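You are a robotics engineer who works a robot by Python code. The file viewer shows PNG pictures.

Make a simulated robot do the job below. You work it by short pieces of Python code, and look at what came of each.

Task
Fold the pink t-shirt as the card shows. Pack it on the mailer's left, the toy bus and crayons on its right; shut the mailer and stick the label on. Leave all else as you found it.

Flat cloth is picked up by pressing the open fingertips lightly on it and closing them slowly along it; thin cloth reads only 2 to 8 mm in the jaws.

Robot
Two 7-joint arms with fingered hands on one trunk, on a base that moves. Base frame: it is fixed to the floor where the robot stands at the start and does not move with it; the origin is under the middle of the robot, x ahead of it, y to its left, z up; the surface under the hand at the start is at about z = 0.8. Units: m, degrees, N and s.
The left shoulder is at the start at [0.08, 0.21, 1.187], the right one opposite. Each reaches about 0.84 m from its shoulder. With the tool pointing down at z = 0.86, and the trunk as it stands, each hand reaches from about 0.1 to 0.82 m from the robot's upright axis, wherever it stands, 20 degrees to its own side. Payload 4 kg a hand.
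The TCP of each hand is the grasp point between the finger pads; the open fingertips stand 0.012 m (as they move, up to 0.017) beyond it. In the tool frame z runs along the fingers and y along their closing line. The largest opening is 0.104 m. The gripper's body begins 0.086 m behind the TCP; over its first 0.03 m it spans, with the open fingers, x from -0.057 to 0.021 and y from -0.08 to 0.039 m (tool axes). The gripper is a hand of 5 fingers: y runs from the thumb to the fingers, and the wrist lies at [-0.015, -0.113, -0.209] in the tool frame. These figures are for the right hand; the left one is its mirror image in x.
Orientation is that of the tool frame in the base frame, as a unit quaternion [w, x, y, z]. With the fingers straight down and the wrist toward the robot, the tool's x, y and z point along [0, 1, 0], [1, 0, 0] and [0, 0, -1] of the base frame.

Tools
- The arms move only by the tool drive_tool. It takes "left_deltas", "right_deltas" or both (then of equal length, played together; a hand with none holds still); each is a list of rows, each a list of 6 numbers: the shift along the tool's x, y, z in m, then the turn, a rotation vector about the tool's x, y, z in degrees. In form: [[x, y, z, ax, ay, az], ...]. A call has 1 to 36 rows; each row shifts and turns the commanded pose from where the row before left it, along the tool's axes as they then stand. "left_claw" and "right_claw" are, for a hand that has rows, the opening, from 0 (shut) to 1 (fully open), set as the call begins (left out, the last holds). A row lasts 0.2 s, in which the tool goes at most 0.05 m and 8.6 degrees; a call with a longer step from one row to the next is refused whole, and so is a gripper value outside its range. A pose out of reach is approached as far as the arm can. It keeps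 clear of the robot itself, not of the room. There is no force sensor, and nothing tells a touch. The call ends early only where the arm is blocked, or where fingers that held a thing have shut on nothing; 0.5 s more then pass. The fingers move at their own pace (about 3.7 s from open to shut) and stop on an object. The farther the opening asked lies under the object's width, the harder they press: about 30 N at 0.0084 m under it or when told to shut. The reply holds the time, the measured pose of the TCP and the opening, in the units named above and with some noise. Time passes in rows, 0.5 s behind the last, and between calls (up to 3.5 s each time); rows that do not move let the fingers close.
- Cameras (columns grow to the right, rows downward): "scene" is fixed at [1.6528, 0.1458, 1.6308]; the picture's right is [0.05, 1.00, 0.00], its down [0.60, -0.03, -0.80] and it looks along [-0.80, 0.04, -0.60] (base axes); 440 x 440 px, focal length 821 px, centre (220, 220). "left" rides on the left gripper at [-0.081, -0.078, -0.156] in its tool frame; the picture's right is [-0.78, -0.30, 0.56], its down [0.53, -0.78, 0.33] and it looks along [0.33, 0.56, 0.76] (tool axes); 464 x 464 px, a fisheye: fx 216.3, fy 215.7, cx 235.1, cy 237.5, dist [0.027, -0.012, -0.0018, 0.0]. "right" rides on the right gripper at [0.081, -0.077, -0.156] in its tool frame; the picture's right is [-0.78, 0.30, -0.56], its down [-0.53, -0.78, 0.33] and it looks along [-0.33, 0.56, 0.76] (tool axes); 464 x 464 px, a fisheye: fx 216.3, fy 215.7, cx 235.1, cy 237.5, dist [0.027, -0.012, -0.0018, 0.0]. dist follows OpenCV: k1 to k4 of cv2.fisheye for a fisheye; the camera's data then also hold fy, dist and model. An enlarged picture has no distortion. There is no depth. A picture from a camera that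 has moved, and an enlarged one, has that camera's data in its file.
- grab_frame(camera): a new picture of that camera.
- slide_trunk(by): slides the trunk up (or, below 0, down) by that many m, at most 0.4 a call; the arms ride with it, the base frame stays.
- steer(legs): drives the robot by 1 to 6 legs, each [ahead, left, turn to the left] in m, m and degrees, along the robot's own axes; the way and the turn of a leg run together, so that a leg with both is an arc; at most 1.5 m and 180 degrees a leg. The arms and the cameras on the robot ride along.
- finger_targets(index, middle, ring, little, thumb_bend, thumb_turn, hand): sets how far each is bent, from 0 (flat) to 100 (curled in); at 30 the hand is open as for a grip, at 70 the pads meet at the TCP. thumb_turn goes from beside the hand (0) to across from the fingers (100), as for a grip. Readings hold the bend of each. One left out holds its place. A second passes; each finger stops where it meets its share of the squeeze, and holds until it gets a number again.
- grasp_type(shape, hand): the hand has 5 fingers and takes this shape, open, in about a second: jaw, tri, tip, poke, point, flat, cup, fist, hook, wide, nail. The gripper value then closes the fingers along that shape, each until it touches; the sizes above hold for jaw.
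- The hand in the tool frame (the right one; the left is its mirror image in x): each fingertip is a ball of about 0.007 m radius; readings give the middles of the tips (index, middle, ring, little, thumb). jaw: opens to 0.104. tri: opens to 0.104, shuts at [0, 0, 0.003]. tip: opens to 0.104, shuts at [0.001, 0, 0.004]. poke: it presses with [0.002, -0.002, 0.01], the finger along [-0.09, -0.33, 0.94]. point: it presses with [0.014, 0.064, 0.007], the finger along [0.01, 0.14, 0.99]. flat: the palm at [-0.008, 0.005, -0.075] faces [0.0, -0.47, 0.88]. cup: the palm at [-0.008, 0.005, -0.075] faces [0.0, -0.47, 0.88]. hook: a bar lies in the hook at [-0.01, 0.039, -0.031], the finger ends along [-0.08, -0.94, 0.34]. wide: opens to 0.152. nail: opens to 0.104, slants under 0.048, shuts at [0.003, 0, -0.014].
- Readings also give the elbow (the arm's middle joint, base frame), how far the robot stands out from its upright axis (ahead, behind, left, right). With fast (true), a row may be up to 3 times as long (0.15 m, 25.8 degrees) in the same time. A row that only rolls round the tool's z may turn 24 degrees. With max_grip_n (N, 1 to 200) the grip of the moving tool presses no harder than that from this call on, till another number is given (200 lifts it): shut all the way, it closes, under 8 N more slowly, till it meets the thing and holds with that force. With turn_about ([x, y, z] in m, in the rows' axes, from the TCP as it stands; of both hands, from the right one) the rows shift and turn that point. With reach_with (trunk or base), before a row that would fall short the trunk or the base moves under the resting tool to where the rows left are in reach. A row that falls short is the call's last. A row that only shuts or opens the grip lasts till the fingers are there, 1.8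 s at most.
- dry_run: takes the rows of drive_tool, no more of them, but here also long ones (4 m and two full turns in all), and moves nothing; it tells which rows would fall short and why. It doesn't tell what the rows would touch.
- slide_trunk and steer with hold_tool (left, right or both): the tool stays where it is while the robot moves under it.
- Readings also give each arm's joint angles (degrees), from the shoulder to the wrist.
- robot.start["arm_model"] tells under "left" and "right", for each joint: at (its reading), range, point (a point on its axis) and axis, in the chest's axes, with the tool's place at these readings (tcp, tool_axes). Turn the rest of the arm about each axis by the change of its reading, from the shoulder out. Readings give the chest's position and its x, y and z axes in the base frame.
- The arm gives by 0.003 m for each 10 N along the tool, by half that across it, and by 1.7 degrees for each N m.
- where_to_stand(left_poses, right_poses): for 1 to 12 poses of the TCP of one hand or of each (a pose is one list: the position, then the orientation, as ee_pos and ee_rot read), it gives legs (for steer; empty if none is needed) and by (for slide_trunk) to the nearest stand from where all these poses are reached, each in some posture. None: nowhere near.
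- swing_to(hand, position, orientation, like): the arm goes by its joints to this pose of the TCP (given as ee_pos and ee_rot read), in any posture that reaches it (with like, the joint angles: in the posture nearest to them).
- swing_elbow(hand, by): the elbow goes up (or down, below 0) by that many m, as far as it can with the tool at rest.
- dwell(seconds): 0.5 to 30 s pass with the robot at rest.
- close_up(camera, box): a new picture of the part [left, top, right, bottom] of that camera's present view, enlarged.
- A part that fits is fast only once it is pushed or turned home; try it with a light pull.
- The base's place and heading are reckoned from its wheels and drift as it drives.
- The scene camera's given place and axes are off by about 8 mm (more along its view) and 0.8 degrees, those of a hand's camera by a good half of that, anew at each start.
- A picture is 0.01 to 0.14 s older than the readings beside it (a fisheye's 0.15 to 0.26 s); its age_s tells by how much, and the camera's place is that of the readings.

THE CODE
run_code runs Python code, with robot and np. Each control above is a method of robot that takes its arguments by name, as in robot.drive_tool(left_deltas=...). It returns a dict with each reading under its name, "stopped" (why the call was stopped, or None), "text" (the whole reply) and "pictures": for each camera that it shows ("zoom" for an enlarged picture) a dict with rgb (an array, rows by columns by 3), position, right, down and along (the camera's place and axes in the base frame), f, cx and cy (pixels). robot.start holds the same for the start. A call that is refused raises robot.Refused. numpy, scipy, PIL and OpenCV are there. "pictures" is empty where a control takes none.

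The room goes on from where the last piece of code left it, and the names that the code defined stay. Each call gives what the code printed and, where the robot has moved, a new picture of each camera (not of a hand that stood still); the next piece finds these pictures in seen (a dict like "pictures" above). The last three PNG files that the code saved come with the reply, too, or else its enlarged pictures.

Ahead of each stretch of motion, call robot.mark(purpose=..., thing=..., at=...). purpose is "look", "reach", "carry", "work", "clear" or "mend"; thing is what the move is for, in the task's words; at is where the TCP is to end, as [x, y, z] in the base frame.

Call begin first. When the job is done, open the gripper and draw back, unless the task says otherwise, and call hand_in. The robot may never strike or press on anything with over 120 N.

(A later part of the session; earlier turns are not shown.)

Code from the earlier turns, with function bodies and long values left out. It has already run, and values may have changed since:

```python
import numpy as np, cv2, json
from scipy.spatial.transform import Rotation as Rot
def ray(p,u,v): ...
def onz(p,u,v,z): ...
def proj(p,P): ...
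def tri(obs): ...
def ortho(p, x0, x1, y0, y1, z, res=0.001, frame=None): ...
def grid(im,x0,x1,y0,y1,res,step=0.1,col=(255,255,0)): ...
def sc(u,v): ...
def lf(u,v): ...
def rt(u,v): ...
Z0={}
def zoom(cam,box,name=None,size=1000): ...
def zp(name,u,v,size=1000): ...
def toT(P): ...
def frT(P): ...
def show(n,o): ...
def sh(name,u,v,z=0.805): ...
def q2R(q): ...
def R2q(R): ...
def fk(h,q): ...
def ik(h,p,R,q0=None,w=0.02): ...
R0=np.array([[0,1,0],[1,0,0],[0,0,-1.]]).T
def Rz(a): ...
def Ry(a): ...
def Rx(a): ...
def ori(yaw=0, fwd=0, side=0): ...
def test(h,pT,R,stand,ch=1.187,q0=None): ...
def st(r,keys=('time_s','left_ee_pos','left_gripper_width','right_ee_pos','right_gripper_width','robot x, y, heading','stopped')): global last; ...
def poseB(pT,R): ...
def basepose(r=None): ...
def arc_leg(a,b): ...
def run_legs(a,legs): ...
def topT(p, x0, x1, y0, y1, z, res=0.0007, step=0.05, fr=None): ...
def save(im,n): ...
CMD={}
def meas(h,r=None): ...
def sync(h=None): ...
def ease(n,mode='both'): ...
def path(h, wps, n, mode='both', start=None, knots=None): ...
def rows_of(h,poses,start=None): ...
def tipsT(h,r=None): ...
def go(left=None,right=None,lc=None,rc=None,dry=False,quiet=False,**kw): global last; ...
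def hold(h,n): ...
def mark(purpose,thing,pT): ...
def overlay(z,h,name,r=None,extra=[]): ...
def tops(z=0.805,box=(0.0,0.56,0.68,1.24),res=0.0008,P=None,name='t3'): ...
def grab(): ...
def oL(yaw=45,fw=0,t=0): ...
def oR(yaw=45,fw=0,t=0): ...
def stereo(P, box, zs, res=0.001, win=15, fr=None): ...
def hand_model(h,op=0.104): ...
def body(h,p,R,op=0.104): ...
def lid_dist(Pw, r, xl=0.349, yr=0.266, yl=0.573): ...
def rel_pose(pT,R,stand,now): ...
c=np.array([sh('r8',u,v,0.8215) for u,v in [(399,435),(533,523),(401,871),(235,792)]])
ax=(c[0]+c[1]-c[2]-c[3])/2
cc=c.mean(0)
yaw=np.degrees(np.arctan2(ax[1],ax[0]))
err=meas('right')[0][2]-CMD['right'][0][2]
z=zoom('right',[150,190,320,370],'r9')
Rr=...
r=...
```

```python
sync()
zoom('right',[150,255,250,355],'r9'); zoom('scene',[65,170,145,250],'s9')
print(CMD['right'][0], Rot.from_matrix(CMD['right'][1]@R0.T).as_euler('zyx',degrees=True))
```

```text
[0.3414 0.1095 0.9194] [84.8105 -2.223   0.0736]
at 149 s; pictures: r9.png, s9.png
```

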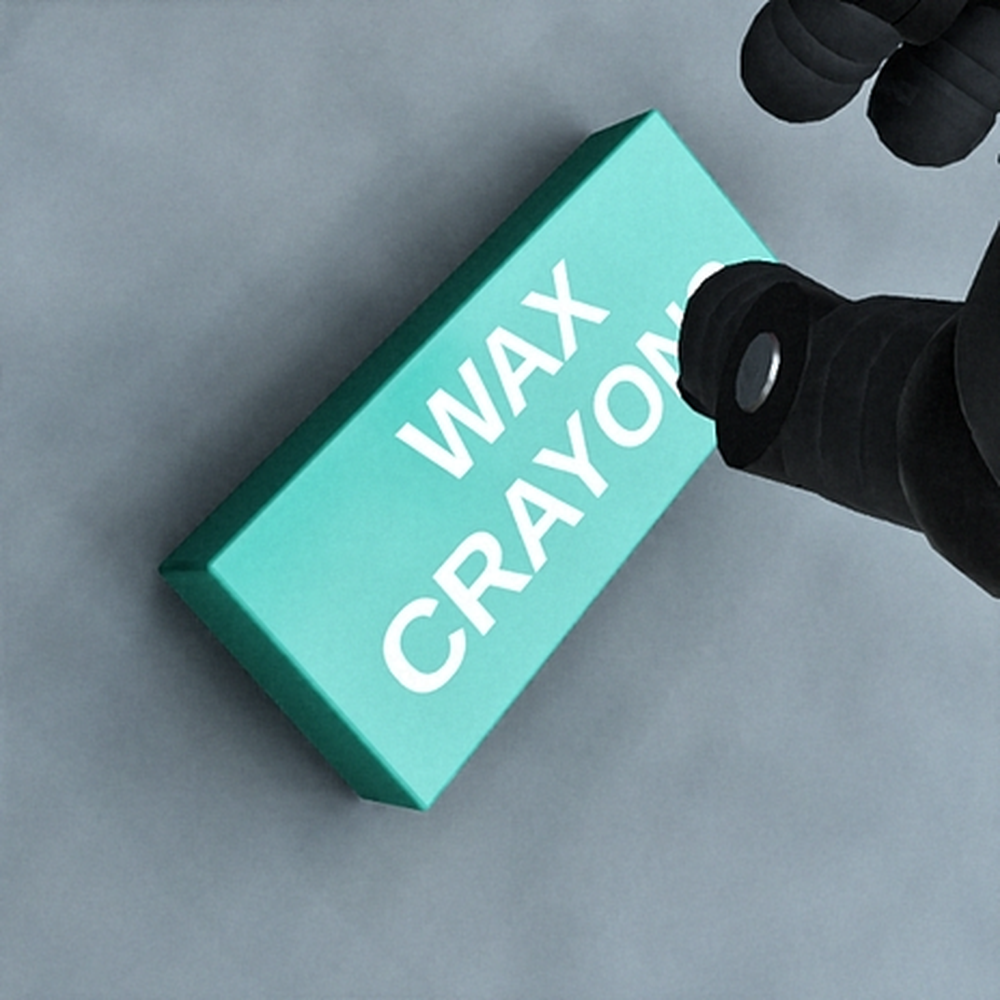

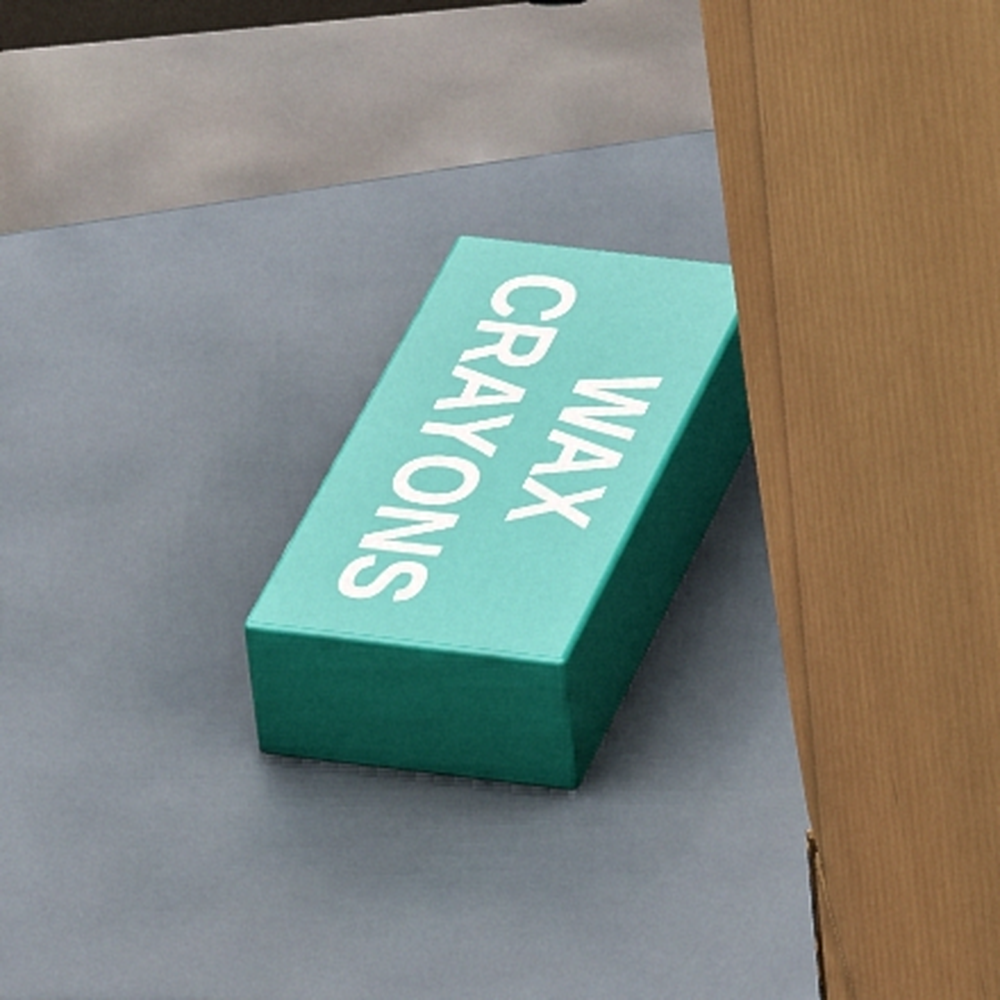

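```python
a,b,d=[sh('r9',u,v,0.8215) for u,v in [(654,108),(211,568),(426,811)]]
cc=(a+d)/2; ax=a-b; dirn=np.degrees(np.arctan2(ax[1],ax[0])); print(a,b,d,cc,dirn,np.linalg.norm(ax),np.linalg.norm(d-b))
u=ax/np.linalg.norm(ax)
LID=dict(xl=0.342,yr=0.273,yl=0.58)
B=basepose()
for off,yaw,roll in [(0,dirn-90,0),(0,dirn-90,6),(-0.005,dirn-84,6)]:
    R=ori(yaw,0)@Ry(roll); Pw,rr=body('right',cc+u*off-[0,0,0.006],R,0.07); dd=lid_dist(Pw,rr,**LID); print(off,yaw,roll,dd.min(),Pw[dd.argmin()],Pw[-1],'z axis',R[:,2],'lowest',(Pw[:,2]-rr).min())
    test('right',cc+u*off-[0,0,0.006],R,B)
```

```text
[0.3638 0.1525 0.8215] [0.3234 0.0676 0.8215] [0.3627 0.0484 0.8215] [0.3632 0.1004 0.8215] 64.57606830898966 0.09399002105020045 0.043725733270465326
0 -25.42393169101034 0 -0.0004896991130064338 [0.3239 0.2133 0.9805] [0.3239 0.2133 0.9805] z axis [ 0.  0. -1.] lowest 0.8035
right [0.3632 0.1004 0.8155] err 0.000 0.0 [ 70.  45. -81.  91.  14. -75.  56.] elbow [ 0.   -0.02  0.97] wrist [0.25 0.14 1.02]
0 -25.42393169101034 6 0.013429299759505683 [0.3163 0.1973 0.9885] [0.3163 0.1973 0.9885] z axis [ 0.0449  0.0944 -0.9945] lowest 0.8023720993225827
right [0.3632 0.1004 0.8155] err 0.000 0.0 [ 74.  41. -79.  93.  16. -71.  53.] elbow [-0.02 -0.01  0.96] wrist [0.24 0.12 1.02]
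-0.005 -19.42393169101034 6 0.029023060628591096 [0.3043 0.1873 0.9885] [0.3043 0.1873 0.9885] z axis [ 0.0348  0.0986 -0.9945] lowest 0.8023720993225827
right [0.3611 0.0959 0.8155] err 0.000 0.0 [ 77.  41. -79.  93.  21. -67.  44.] elbow [-0.03 -0.02  0.96] wrist [0.24 0.1  1.02]
at 149 s; pictures: none, as the robot has not moved
```

```python
g=cc-0.005*u; g[2]=0.8155; Rg=ori(-21.5,0)@Ry(5)
mark('mend','crayons',g)
Rr=path('right',[([0.347,0.095,0.90],ori(25,1)@Ry(3)),([g[0]-0.002,g[1]-0.003,0.862],Rg),(g,None)],21,knots=[0.42,0.75,1])
print(min(lid_dist(*body('right',p,R,0.07),**LID).min() for p,R in Rr))
r=go(None,Rr,dry=True)
if 'every row is in reach' in r['text']:
    r=go(None,Rr,rc=0.68,max_grip_n=10); print(tipsT('right'))
    if meas('right')[0][2]-g[2]<0.002:
        r=go(None,hold('right',7),rc=0.0,max_grip_n=10); print(tipsT('right'))
    zoom('right',[150,190,320,370],'r9')
```

```text
0.02257060802974754
right rows 21 max step 0.011 7.5
every row is in reach
right fingertips at the last pose, as now bent (base frame): [[0.507, 0.0, 0.811], [0.489, -0.002, 0.81], [0.473, 0.0, 0.813], [0.457, 0.009, 0.824], [0.504, 0.022, 0.812]]
right at [0.3612 0.0961 0.8157] err mm [0.1 0.2 0.2] deg 0.2 w 0.0723 bend [43.0, 43.0, 43.0, 44.0, 42.0, 99.0]
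[[0.4026 0.0863 0.8119]
 [0.3966 0.0712 0.8108]
 [0.3916 0.055  0.8124]
 [0.3851 0.0399 0.8253]
 [0.3215 0.1125 0.8123]]
right at [0.3611 0.0962 0.8159] err mm [-0.   0.3  0.4] deg 0.2 w 0.0374 bend [57.0, 58.0, 60.0, 44.0, 55.0, 100.0]
[[0.3856 0.0933 0.8124]
 [0.3774 0.0787 0.8106]
 [0.3692 0.0627 0.8136]
 [0.3846 0.0397 0.8249]
 [0.3314 0.1084 0.8126]]
at 156 s; pictures: scene, right, r9.png
```

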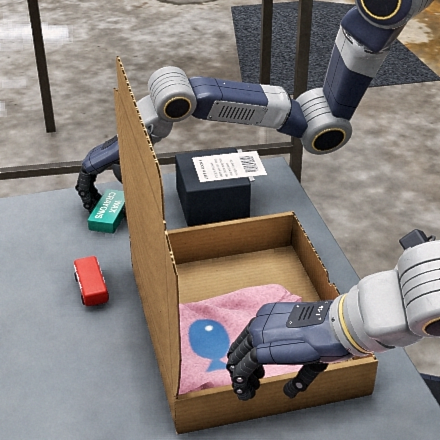

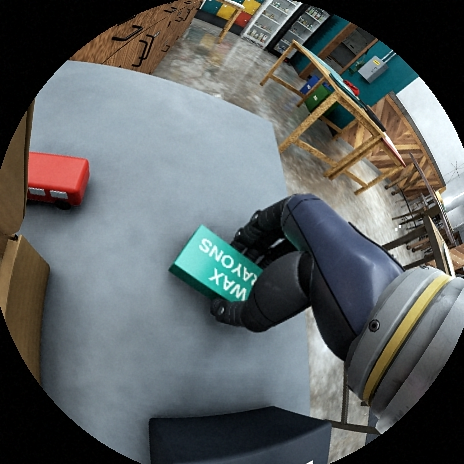

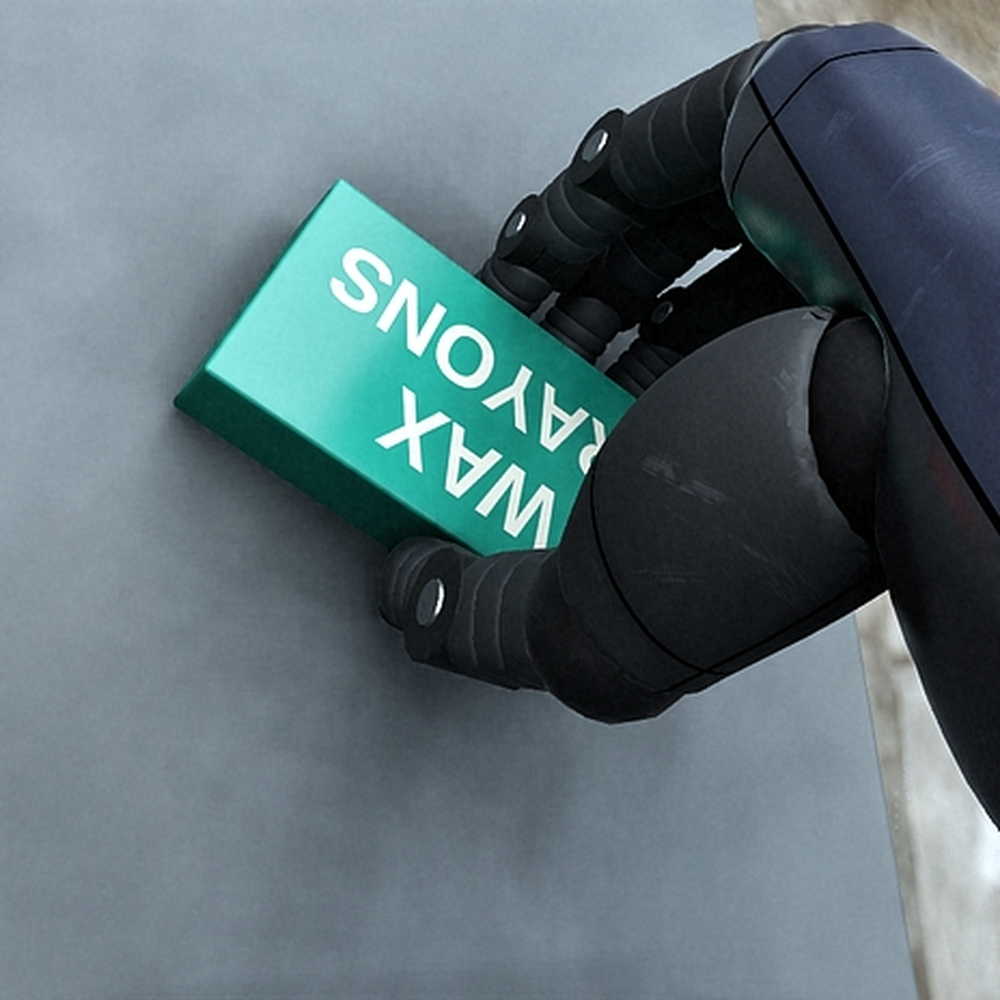

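```python
mark('carry','crayons',[0.168,0.338,0.819])
Rr=path('right',[([0.358,0.094,0.85],None),([0.315,0.10,0.905],ori(-15,0)@Ry(5)),([0.225,0.20,0.912],ori(-3,0)@Ry(4)),([0.192,0.315,0.905],ori(3.9,0)@Ry(2)),([0.19,0.326,0.875],ori(3.9,0)@Ry(2))],22,knots=[0.12,0.3,0.58,0.87,1])
print(min(lid_dist(*body('right',p,R,0.045),**LID).min() for p,R in Rr))
r=go(None,Rr,dry=True)
if 'every row is in reach' in r['text']:
    r=go(None,Rr,max_grip_n=10); print(toT(last['right_elbow']),last['right_joint angles'])
    P=grab(); save(np.hstack([topT(P['right'],0.05,0.40,0.22,0.66,z,0.0006) for z in (0.816,0.864)]),'t3')
    zoom('left',[290,70,464,290],'l9')
```

```text
0.022956532424607528
right rows 22 max step 0.029 2.2
every row is in reach
right fingertips at the last pose, as now bent (base frame): [[0.704, 0.201, 0.871], [0.687, 0.198, 0.87], [0.67, 0.196, 0.874], [0.661, 0.169, 0.886], [0.683, 0.253, 0.872]]
right at [0.1903 0.3254 0.8744] err mm [ 0.3 -0.6 -0.6] deg 0.2 w 0.0378 bend [57.0, 58.0, 60.0, 44.0, 52.0, 100.0]
[-0.0787  0.1251  0.89  ] [54.9, 8.3, -81.4, 125.5, -12.7, -95.9, 34.9]
at 162 s; pictures: scene, right, t3.png, l9.png
```

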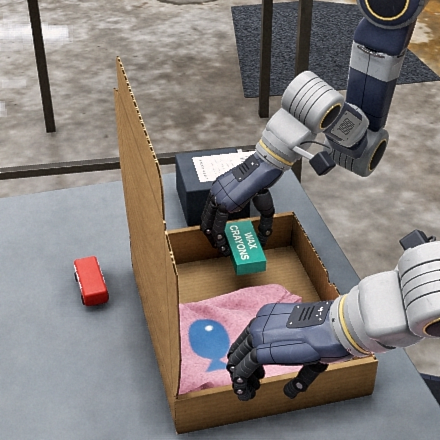

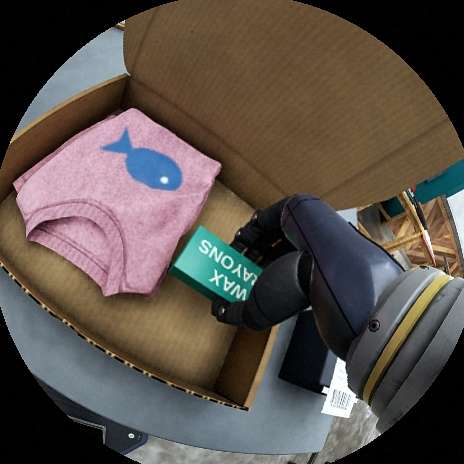

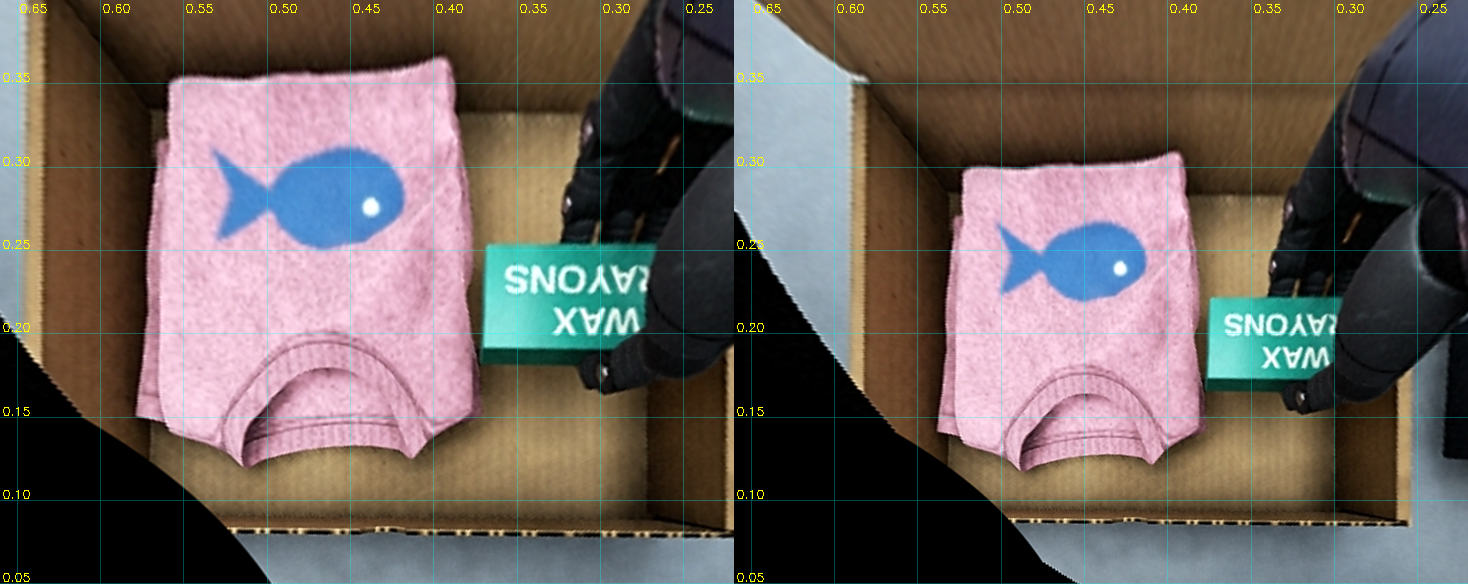

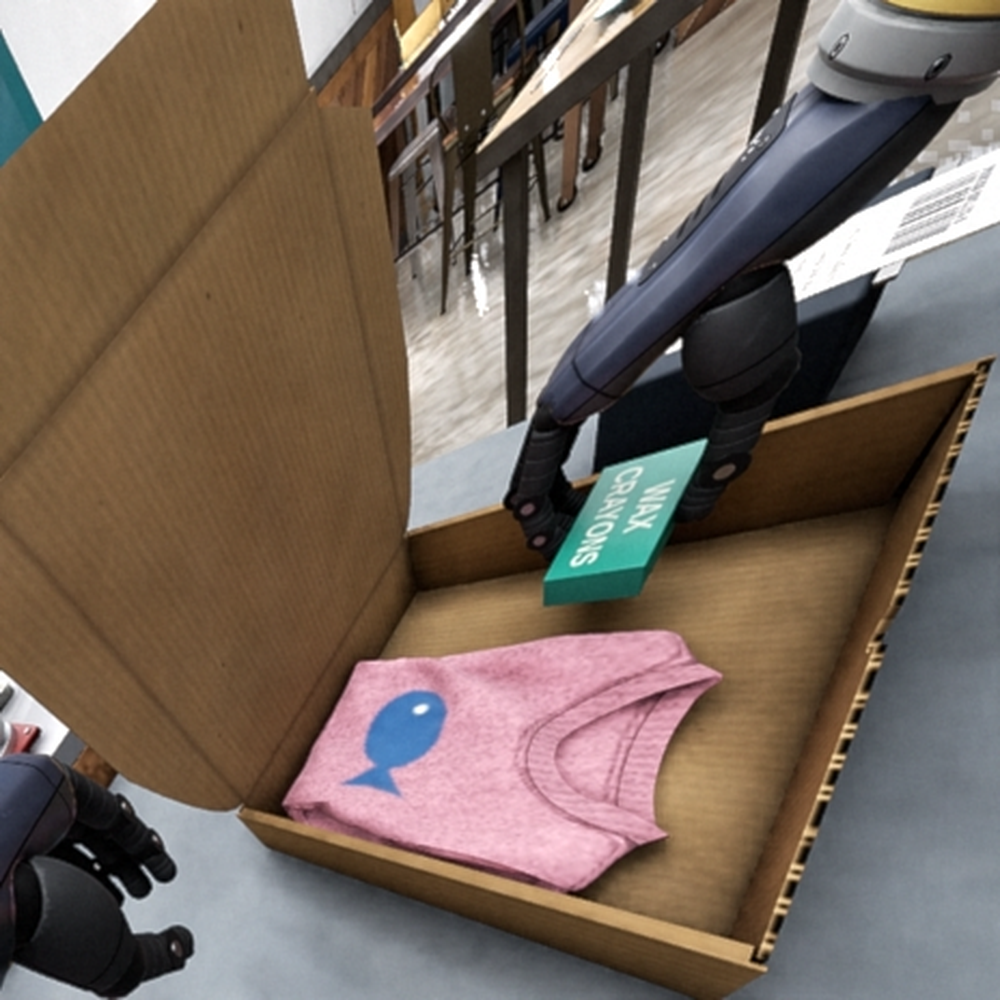

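```python
Rr=path('right',[([0.203,0.3225,0.845],ori(3.9,0)@Ry(2)),([0.203,0.3225,0.8232],ori(3.9,0)@Ry(2.5)),([0.186,0.326,0.8215],ori(3.9,0)@Ry(4)),([0.174,0.337,0.8188],ori(3.9,0)@Ry(5))],14,knots=[0.25,0.5,0.75,1])
r=go(None,Rr,max_grip_n=10); print(toT(last['right_elbow']))
P=grab(); save(topT(P['right'],0.05,0.40,0.22,0.66,0.818,0.0005),'t3')
zoom('left',[290,70,464,290],'l9')
```

```text
right at [0.1742 0.3365 0.8186] err mm [ 0.2 -0.5 -0.2] deg 0.2 w 0.0379 bend [57.0, 58.0, 60.0, 44.0, 55.0, 100.0]
[-0.2078  0.22    0.913 ]
at 165 s; pictures: scene, right, t3.png, l9.png
```

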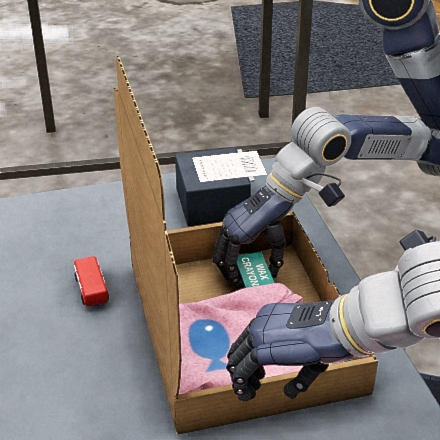

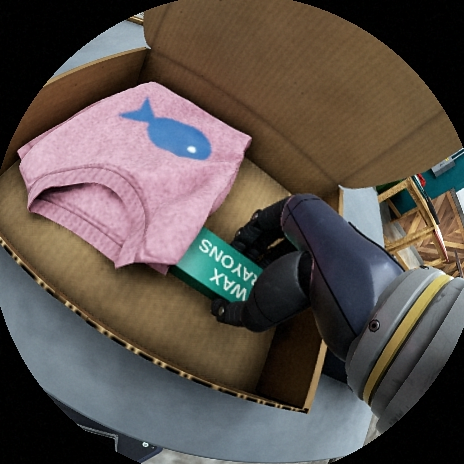

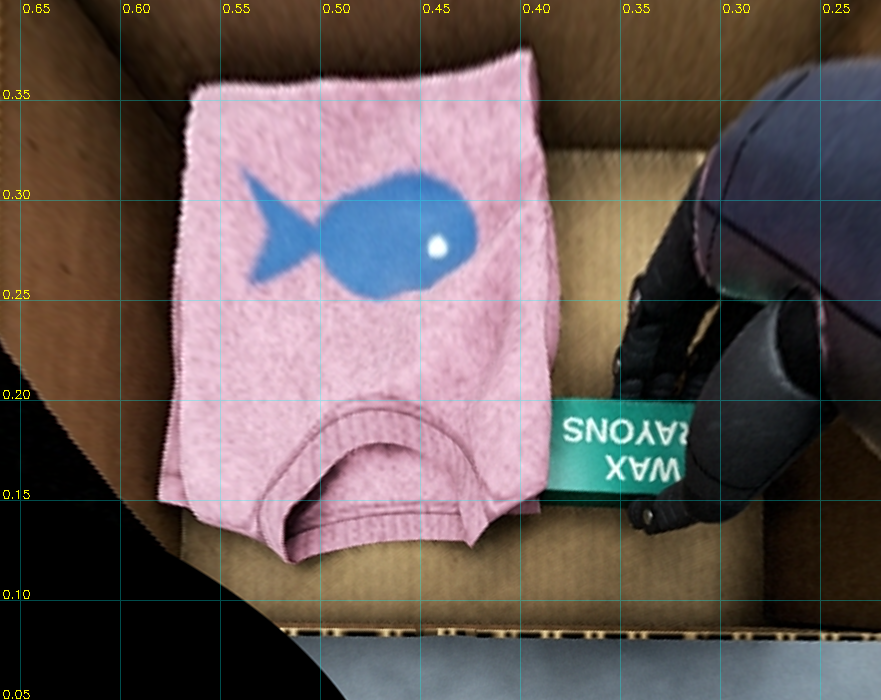

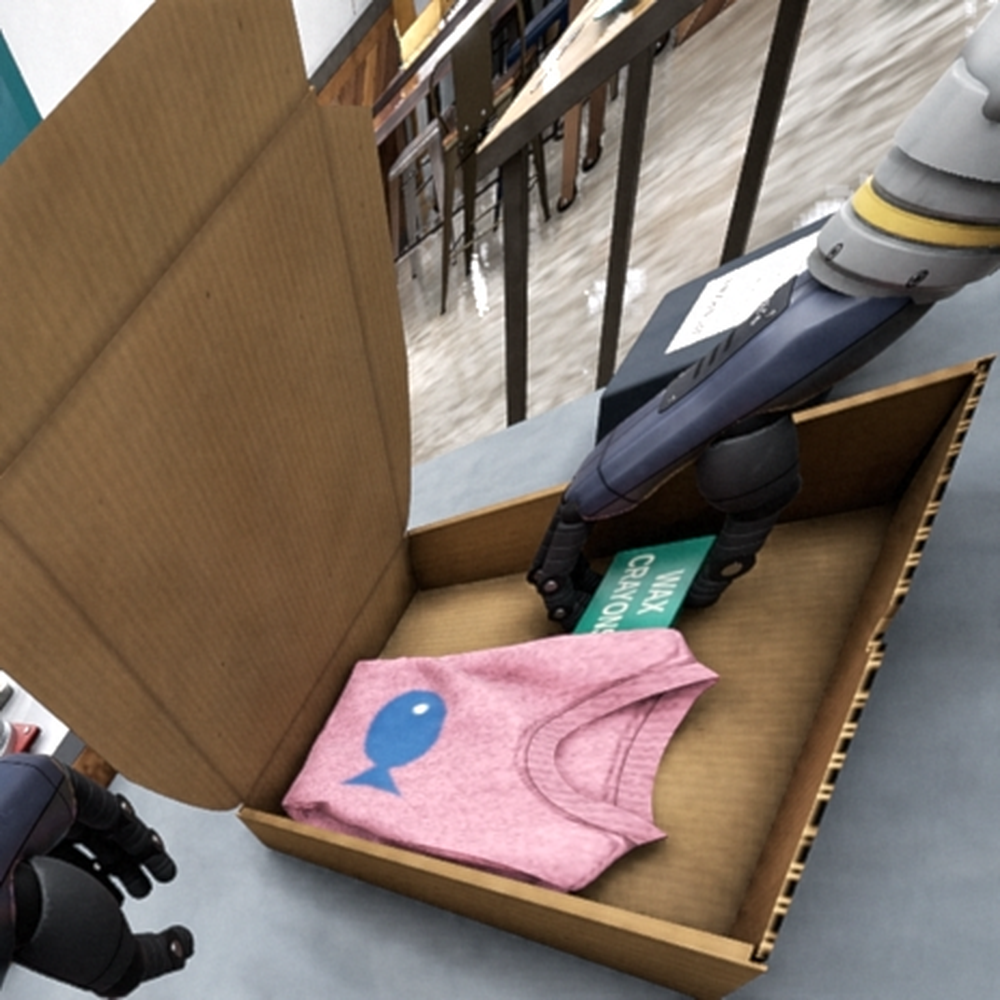

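```python
mark('clear','crayons',[0.176,0.33,0.90])
Rr=hold('right',3)+path('right',[([0.175,0.335,0.85],None),([0.182,0.31,0.905],ori(10,0)@Ry(4))],6,mode='in')
r=go(None,Rr,rc=0.60,max_grip_n=15)
LID=dict(xl=0.349,yr=0.269,yl=0.576)
Rb=ori(100,0)@Rx(-8)
mark('reach','toy bus',[0.414,0.286,0.819])
Rr=path('right',[([0.235,0.19,0.92],ori(48,2)),([0.34,0.105,0.915],ori(88,2)@Rx(-4)),([0.412,0.15,0.88],Rb),([0.418,0.235,0.862],Rb)],24,mode='out')
print(min(lid_dist(*body('right',p,R,0.104),**LID).min() for p,R in Rr))
r=go(None,Rr,dry=True)
if 'every row is in reach' in r['text']:
    r=go(None,Rr,rc=1.0,max_grip_n=15); print(toT(last['right_elbow']),last['right_joint angles'])
    zoom('right',[170,140,320,290],'r9'); zoom('scene',[20,0,240,330],'s9')
```

```text
right at [0.1815 0.3091 0.9045] err mm [-0.5 -0.9 -0.5] deg 0.1 w 0.0624 bend [46.0, 46.0, 46.0, 45.0, 46.0, 99.0]
0.02339438221281219
right rows 24 max step 0.033 4.8
every row is in reach
right fingertips at the last pose, as now bent (base frame): [[0.682, 0.001, 0.863], [0.689, -0.015, 0.863], [0.696, -0.031, 0.867], [0.701, -0.045, 0.879], [0.614, -0.033, 0.853]]
right at [0.4182 0.2335 0.8614] err mm [ 0.2 -1.5 -0.6] deg 0.1 w 0.0962 bend [31.0, 30.0, 30.0, 31.0, 33.0, 97.0]
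[0.1552 0.0662 1.056 ] [32.5, 66.5, -48.6, 29.2, 88.3, -92.6, -97.2]
at 175 s; pictures: scene, right, r9.png, s9.png
```

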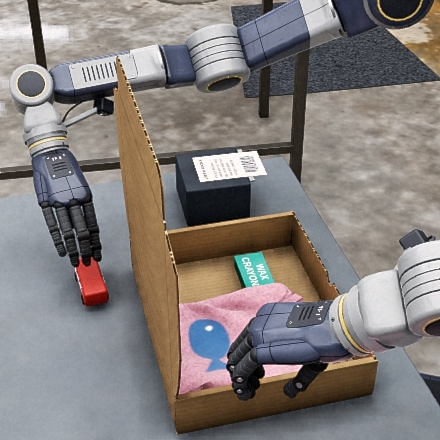

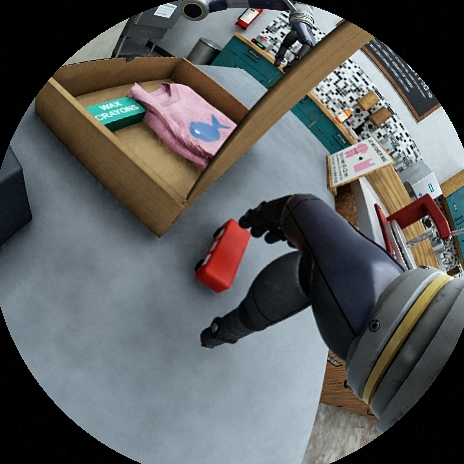

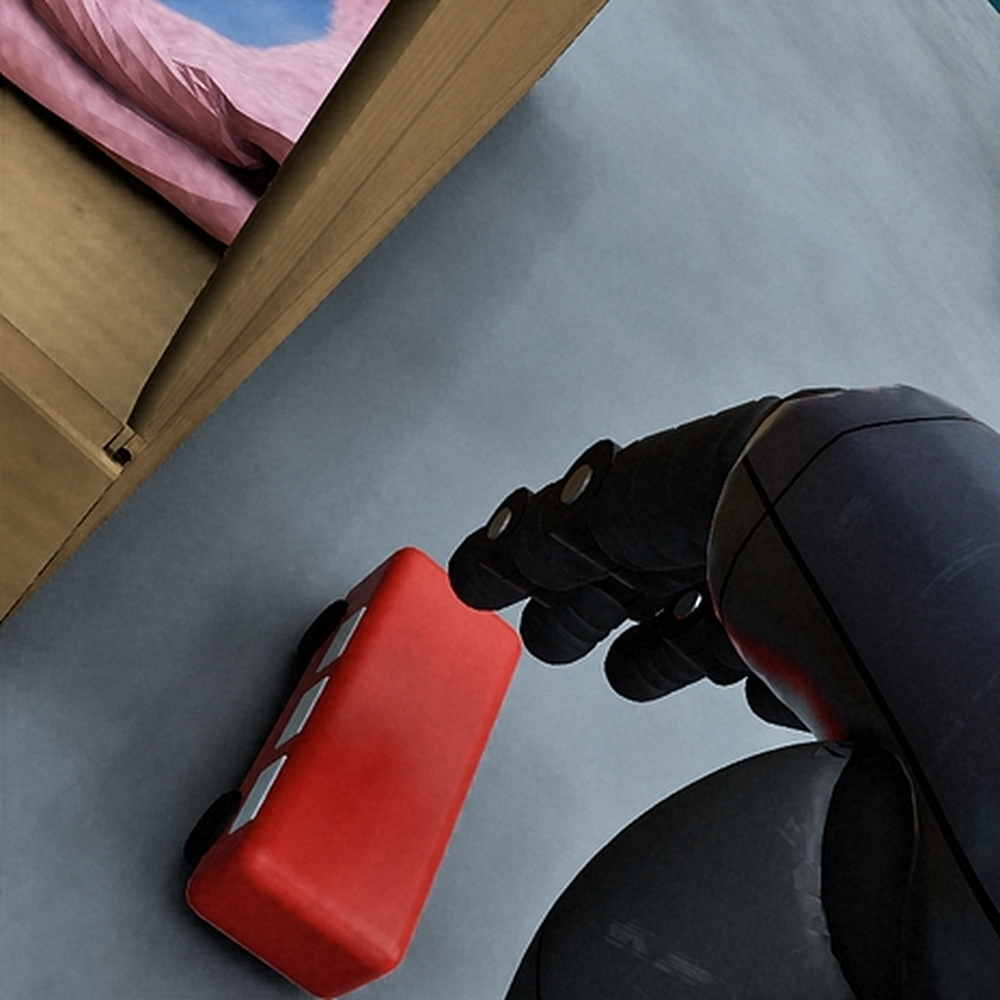

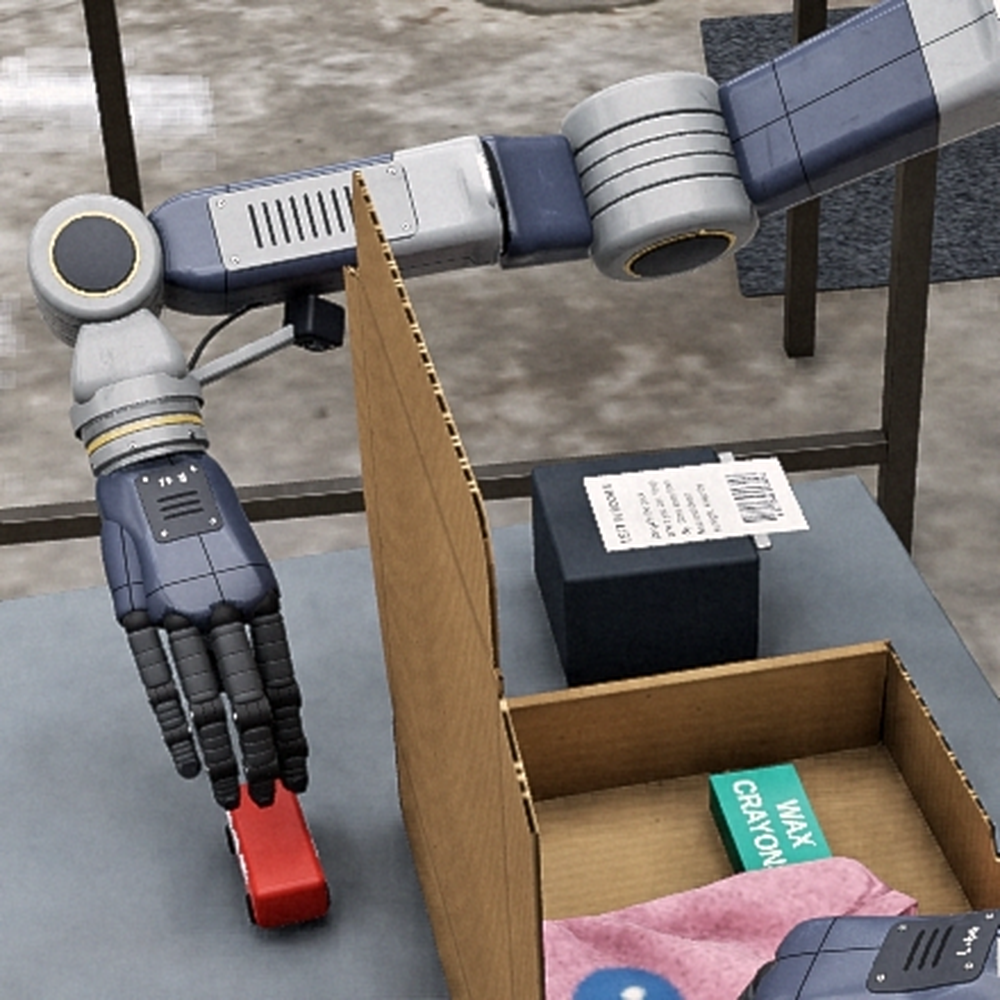

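```python
print(last['right_fingertips'])
for z in (0.828,0.831): 
    c=np.array([sh('r9',u,v,z) for u,v in [(405,546),(521,640),(398,958),(246,853)]]); print(z,c,c.mean(0))
print('bottom',sh('r9',187,897,0.805),sh('r9',322,998,0.805))
for (a,b) in [(('r8',703,123),('r9',407,547)),(('r8',574,318),('r9',187,897))]:
    X,e=tri([zp(*a),zp(*b)]); print(toT(X),e)
save(topT(Z0['r9'],0.34,0.46,0.22,0.36,0.83,0.0002,0.01),'t3')
def boxd(Pw,r,lo,hi):
    return np.linalg.norm(np.maximum(np.maximum(np.array(lo)-Pw,Pw-np.array(hi)),0),axis=1)-r
OBS={'back':([0.346,0.25,0.8],[0.351,0.6,1.18]),'right':([0.087,0.254,0.8],[0.35,0.265,0.864]),'cray':([0.152,0.294,0.8],[0.197,0.39,0.825]),'shirt':([0.13,0.382,0.8],[0.345,0.57,0.835])}
res=[]
for yaw in (0,10,20,30,40):
  for x in np.arange(0.25,0.29,0.004):
    for y in np.arange(0.31,0.35,0.004):
        R=ori(yaw,0)@Rx(-8); Pw,rr=body('right',[x,y,0.822],R,0.096)
        u=np.array([np.cos(np.radians(yaw)),np.sin(np.radians(yaw)),0]); bp=np.array([[x,y,0.818]]*5)+np.outer(np.linspace(-0.027,0.027,5),u)
        Pw=np.vstack([Pw,bp]); rr=np.r_[rr,[0.021]*5]
        d={k:boxd(Pw,rr,*v).min() for k,v in OBS.items()}; res.append((min(d.values()),yaw,x,y,d))
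for yaw in (0,10,20,30,40):
    b=max([q for q in res if q[1]==yaw],key=lambda q:q[0]); print(yaw,round(b[2],3),round(b[3],3),{k:round(v,3) for k,v in b[4].items()})
```

```text
[[0.0053, 0.058, 0.0028], [-0.0114, 0.059, 0.0043], [-0.0283, 0.0596, 0.0002], [-0.0435, 0.0569, -0.0189], [0.0005, -0.0595, 0.0028]]
0.828 [[0.3948 0.3286 0.828 ]
 [0.4279 0.3316 0.828 ]
 [0.4332 0.2467 0.828 ]
 [0.4003 0.2437 0.828 ]] [0.414  0.2876 0.828 ]
0.831 [[0.3941 0.3251 0.831 ]
 [0.4267 0.328  0.831 ]
 [0.4318 0.2446 0.831 ]
 [0.3995 0.2416 0.831 ]] [0.4131 0.2848 0.831 ]
bottom [0.4011 0.2443 0.805 ] [0.4328 0.2454 0.805 ]
[0.3935 0.3222 0.8343] [0.0006812876866010765, 0.0006812876866011743]
[0.3984 0.2391 0.8138] [0.0006635281397779661, 0.0006635281397779762]
0 0.274 0.33 {'back': np.float64(0.009), 'right': np.float64(0.01), 'cray': np.float64(0.009), 'shirt': np.float64(0.031)}
10 0.27 0.318 {'back': np.float64(0.006), 'right': np.float64(0.008), 'cray': np.float64(0.006), 'shirt': np.float64(0.038)}
20 0.266 0.31 {'back': np.float64(0.004), 'right': np.float64(0.009), 'cray': np.float64(0.005), 'shirt': np.float64(0.04)}
30 0.262 0.318 {'back': np.float64(0.004), 'right': np.float64(0.007), 'cray': np.float64(0.005), 'shirt': np.float64(0.023)}
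40 0.258 0.326 {'back': np.float64(0.006), 'right': np.float64(0.006), 'cray': np.float64(0.007), 'shirt': np.float64(0.008)}
at 175 s; pictures: t3.png
```

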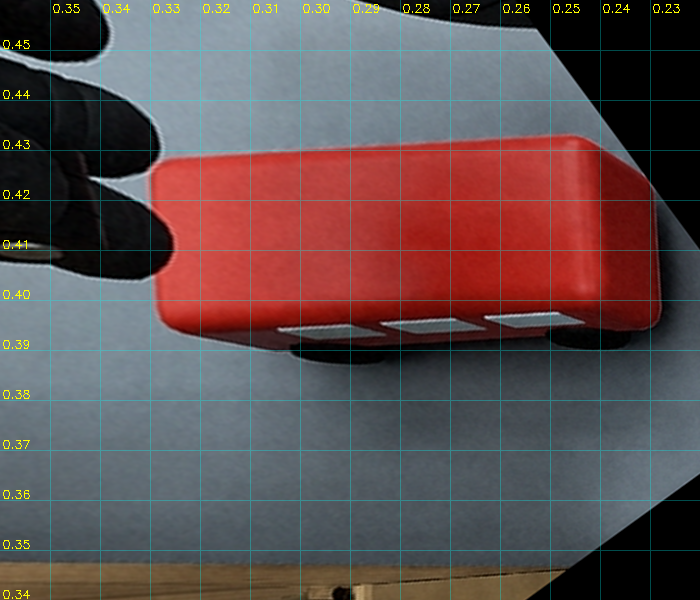

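```python
Rb=ori(97.5,0)@Rx(-7)
Rr=path('right',[([0.415,0.279,0.856],Rb),([0.4135,0.2845,0.84],Rb),([0.4135,0.2845,0.8198],Rb)],10,knots=[0.4,0.65,1])
print(min(lid_dist(*body('right',p,R,0.104),**LID).min() for p,R in Rr))
r=go(None,Rr,dry=True)
if 'every row is in reach' in r['text']:
    r=go(None,Rr,rc=1.0,max_grip_n=15); print(tipsT('right'))
    if meas('right')[0][2]-CMD['right'][0][2]<0.002:
        r=go(None,hold('right',5),rc=0.0,max_grip_n=15); print(last['right_fingertips'])
        zoom('right',[150,190,320,370],'r9')
        mark('carry','toy bus',[0.274,0.33,0.823])
        Rr=path('right',[([0.4135,0.28,0.829],None),([0.408,0.20,0.832],None),([0.395,0.125,0.834],None)],11)
        r=go(None,Rr,max_grip_n=15); print(last['right_fingertips'])
        zoom('right',[150,190,320,370],'r9b')
```

```text
0.023654441169022534
right rows 10 max step 0.015 0.8
every row is in reach
right fingertips at the last pose, as now bent (base frame): [[0.749, 0.02, 0.824], [0.756, 0.005, 0.823], [0.762, -0.011, 0.827], [0.762, -0.027, 0.845], [0.642, -0.024, 0.81]]
right at [0.4137 0.2839 0.8193] err mm [ 0.2 -0.6 -0.5] deg 0.4 w 0.0962 bend [31.0, 30.0, 30.0, 31.0, 33.0, 97.0]
[[0.401  0.3406 0.824 ]
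 [0.4174 0.3439 0.8226]
 [0.4342 0.3462 0.8268]
 [0.4499 0.343  0.8453]
 [0.4207 0.2257 0.8088]]
right at [0.4137 0.2838 0.8196] err mm [ 0.2 -0.7 -0.2] deg 0.4 w 0.0854 bend [36.0, 37.0, 42.0, 42.0, 38.0, 98.0]
[[0.006, 0.0515, 0.0031], [-0.011, 0.0501, 0.0038], [-0.0281, 0.0445, -0.0005], [-0.0426, 0.0464, -0.0136], [0.0001, -0.0501, 0.0028]]
right at [0.3954 0.1236 0.8336] err mm [ 0.4 -1.4 -0.4] deg 0.3 w 0.0853 bend [36.0, 37.0, 42.0, 42.0, 38.0, 98.0]
[[0.0066, 0.0508, 0.004], [-0.011, 0.0501, 0.0038], [-0.0281, 0.0445, -0.0005], [-0.0426, 0.0464, -0.0136], [0.0011, -0.0495, 0.0028]]
at 184 s; pictures: scene, right, r9.png, r9b.png
```

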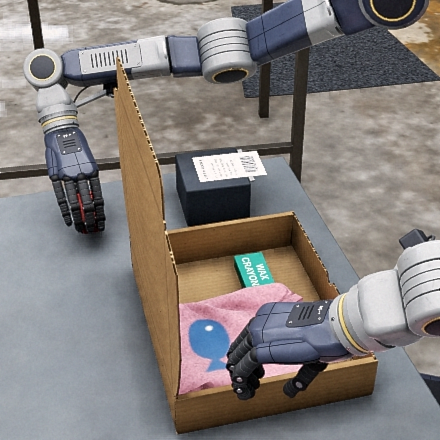

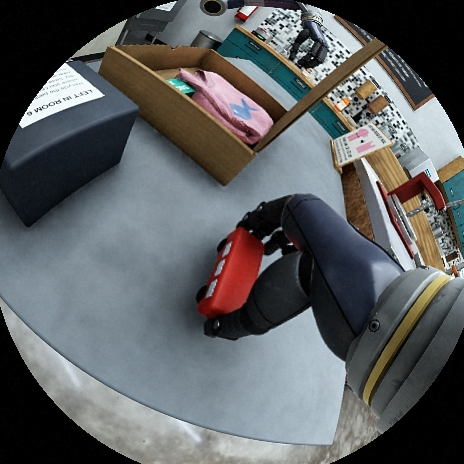

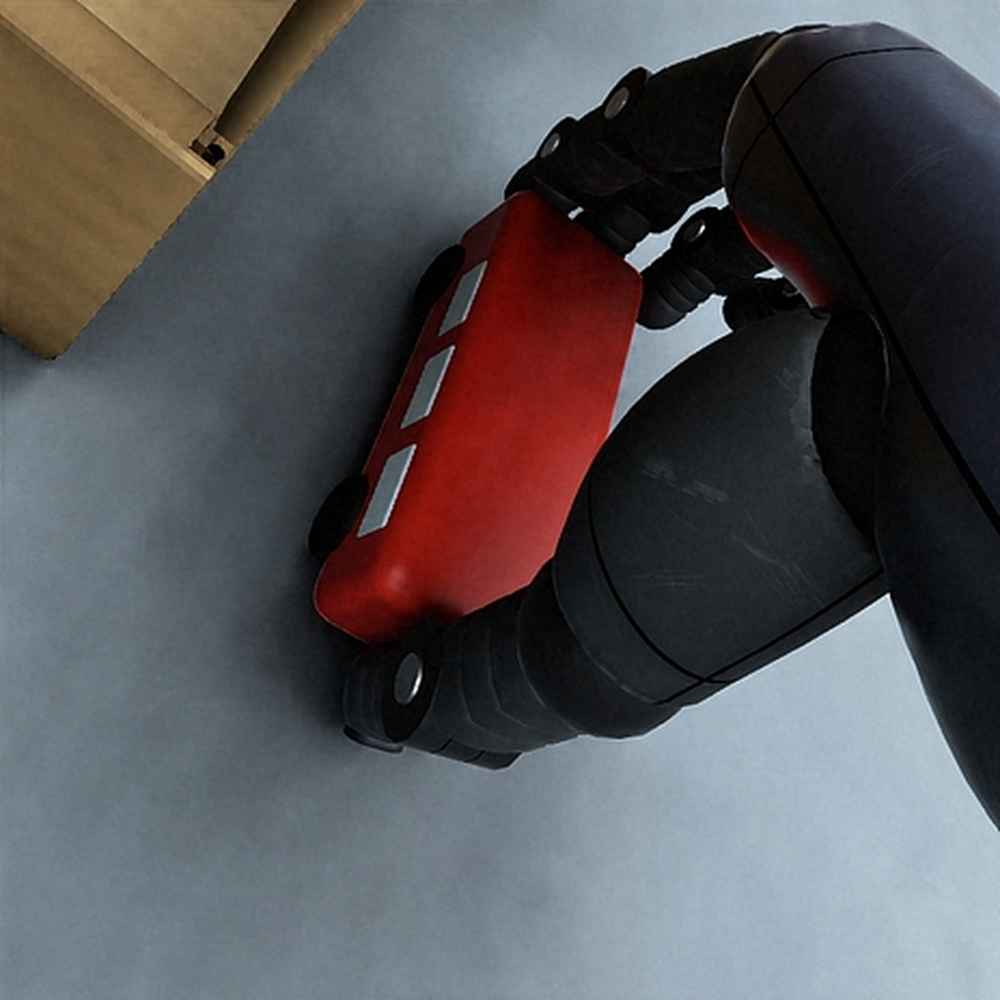

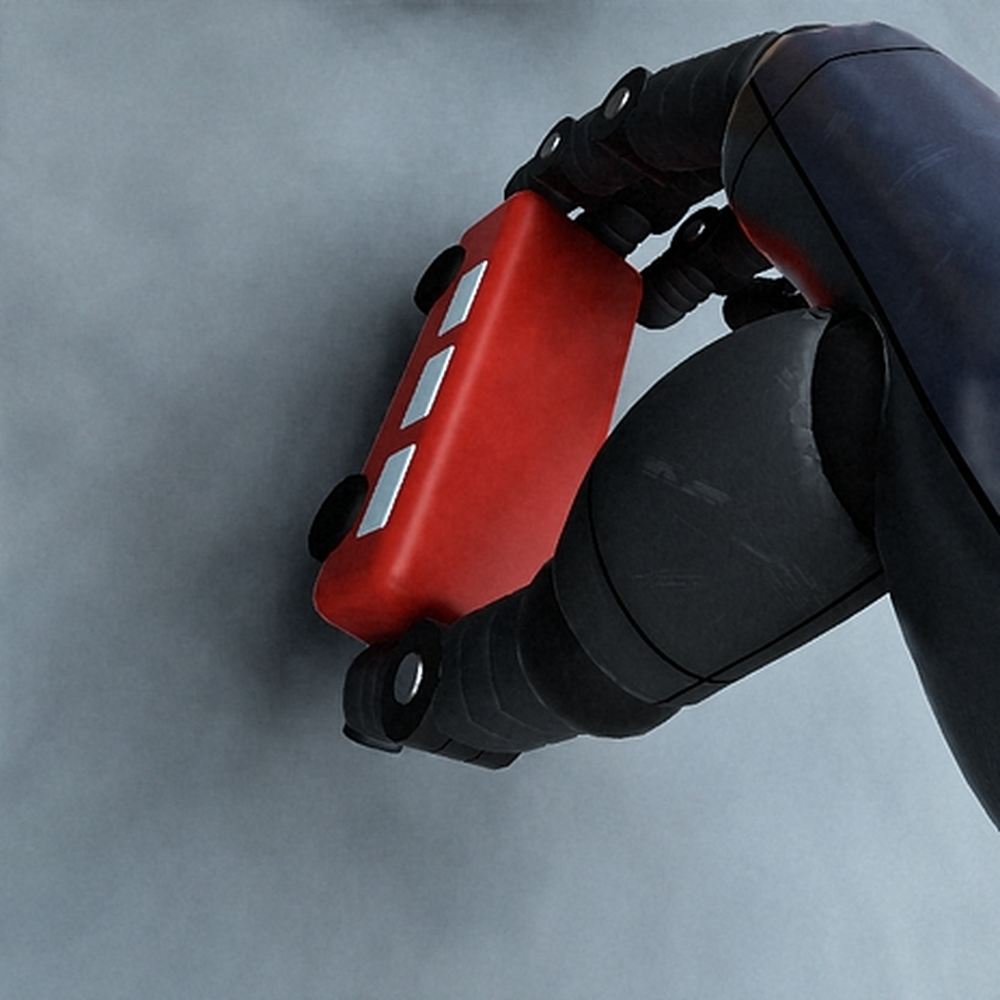

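```python
Rp=ori(2,0)@Rx(-7)
Rr=path('right',[([0.365,0.105,0.885],ori(90,0)@Rx(-7)),([0.29,0.135,0.912],ori(62,0)@Rx(-7)),([0.245,0.23,0.912],ori(25,0)@Rx(-7)),([0.262,0.322,0.90],Rp),([0.270,0.331,0.872],Rp)],25)
print(min(lid_dist(*body('right',p,R,0.09),**LID).min() for p,R in Rr))
r=go(None,Rr,dry=True)
if 'every row is in reach' in r['text']:
    r=go(None,Rr,max_grip_n=15); print(toT(last['right_elbow']),last['right_fingertips'])
    P=grab(); save(topT(P['right'],0.05,0.40,0.22,0.66,0.8035,0.0005),'t3')
    zoom('left',[300,70,464,234],'l9')
```

```text
0.015707007827641346
right rows 25 max step 0.025 4.5
every row is in reach
right fingertips at the last pose, as now bent (base frame): [[0.731, 0.097, 0.874], [0.714, 0.094, 0.874], [0.696, 0.095, 0.877], [0.681, 0.092, 0.891], [0.702, 0.193, 0.862]]
right at [0.2702 0.3308 0.8717] err mm [ 0.2 -0.2 -0.3] deg 0.1 w 0.0854 bend [36.0, 37.0, 41.0, 42.0, 38.0, 99.0]
[-0.0181  0.1071  0.903 ] [[0.0066, 0.0508, 0.004], [-0.0101, 0.0501, 0.0034], [-0.0269, 0.0448, -0.0005], [-0.0426, 0.0464, -0.0136], [0.0001, -0.0501, 0.0021]]
at 189 s; pictures: scene, right, t3.png, l9.png
```

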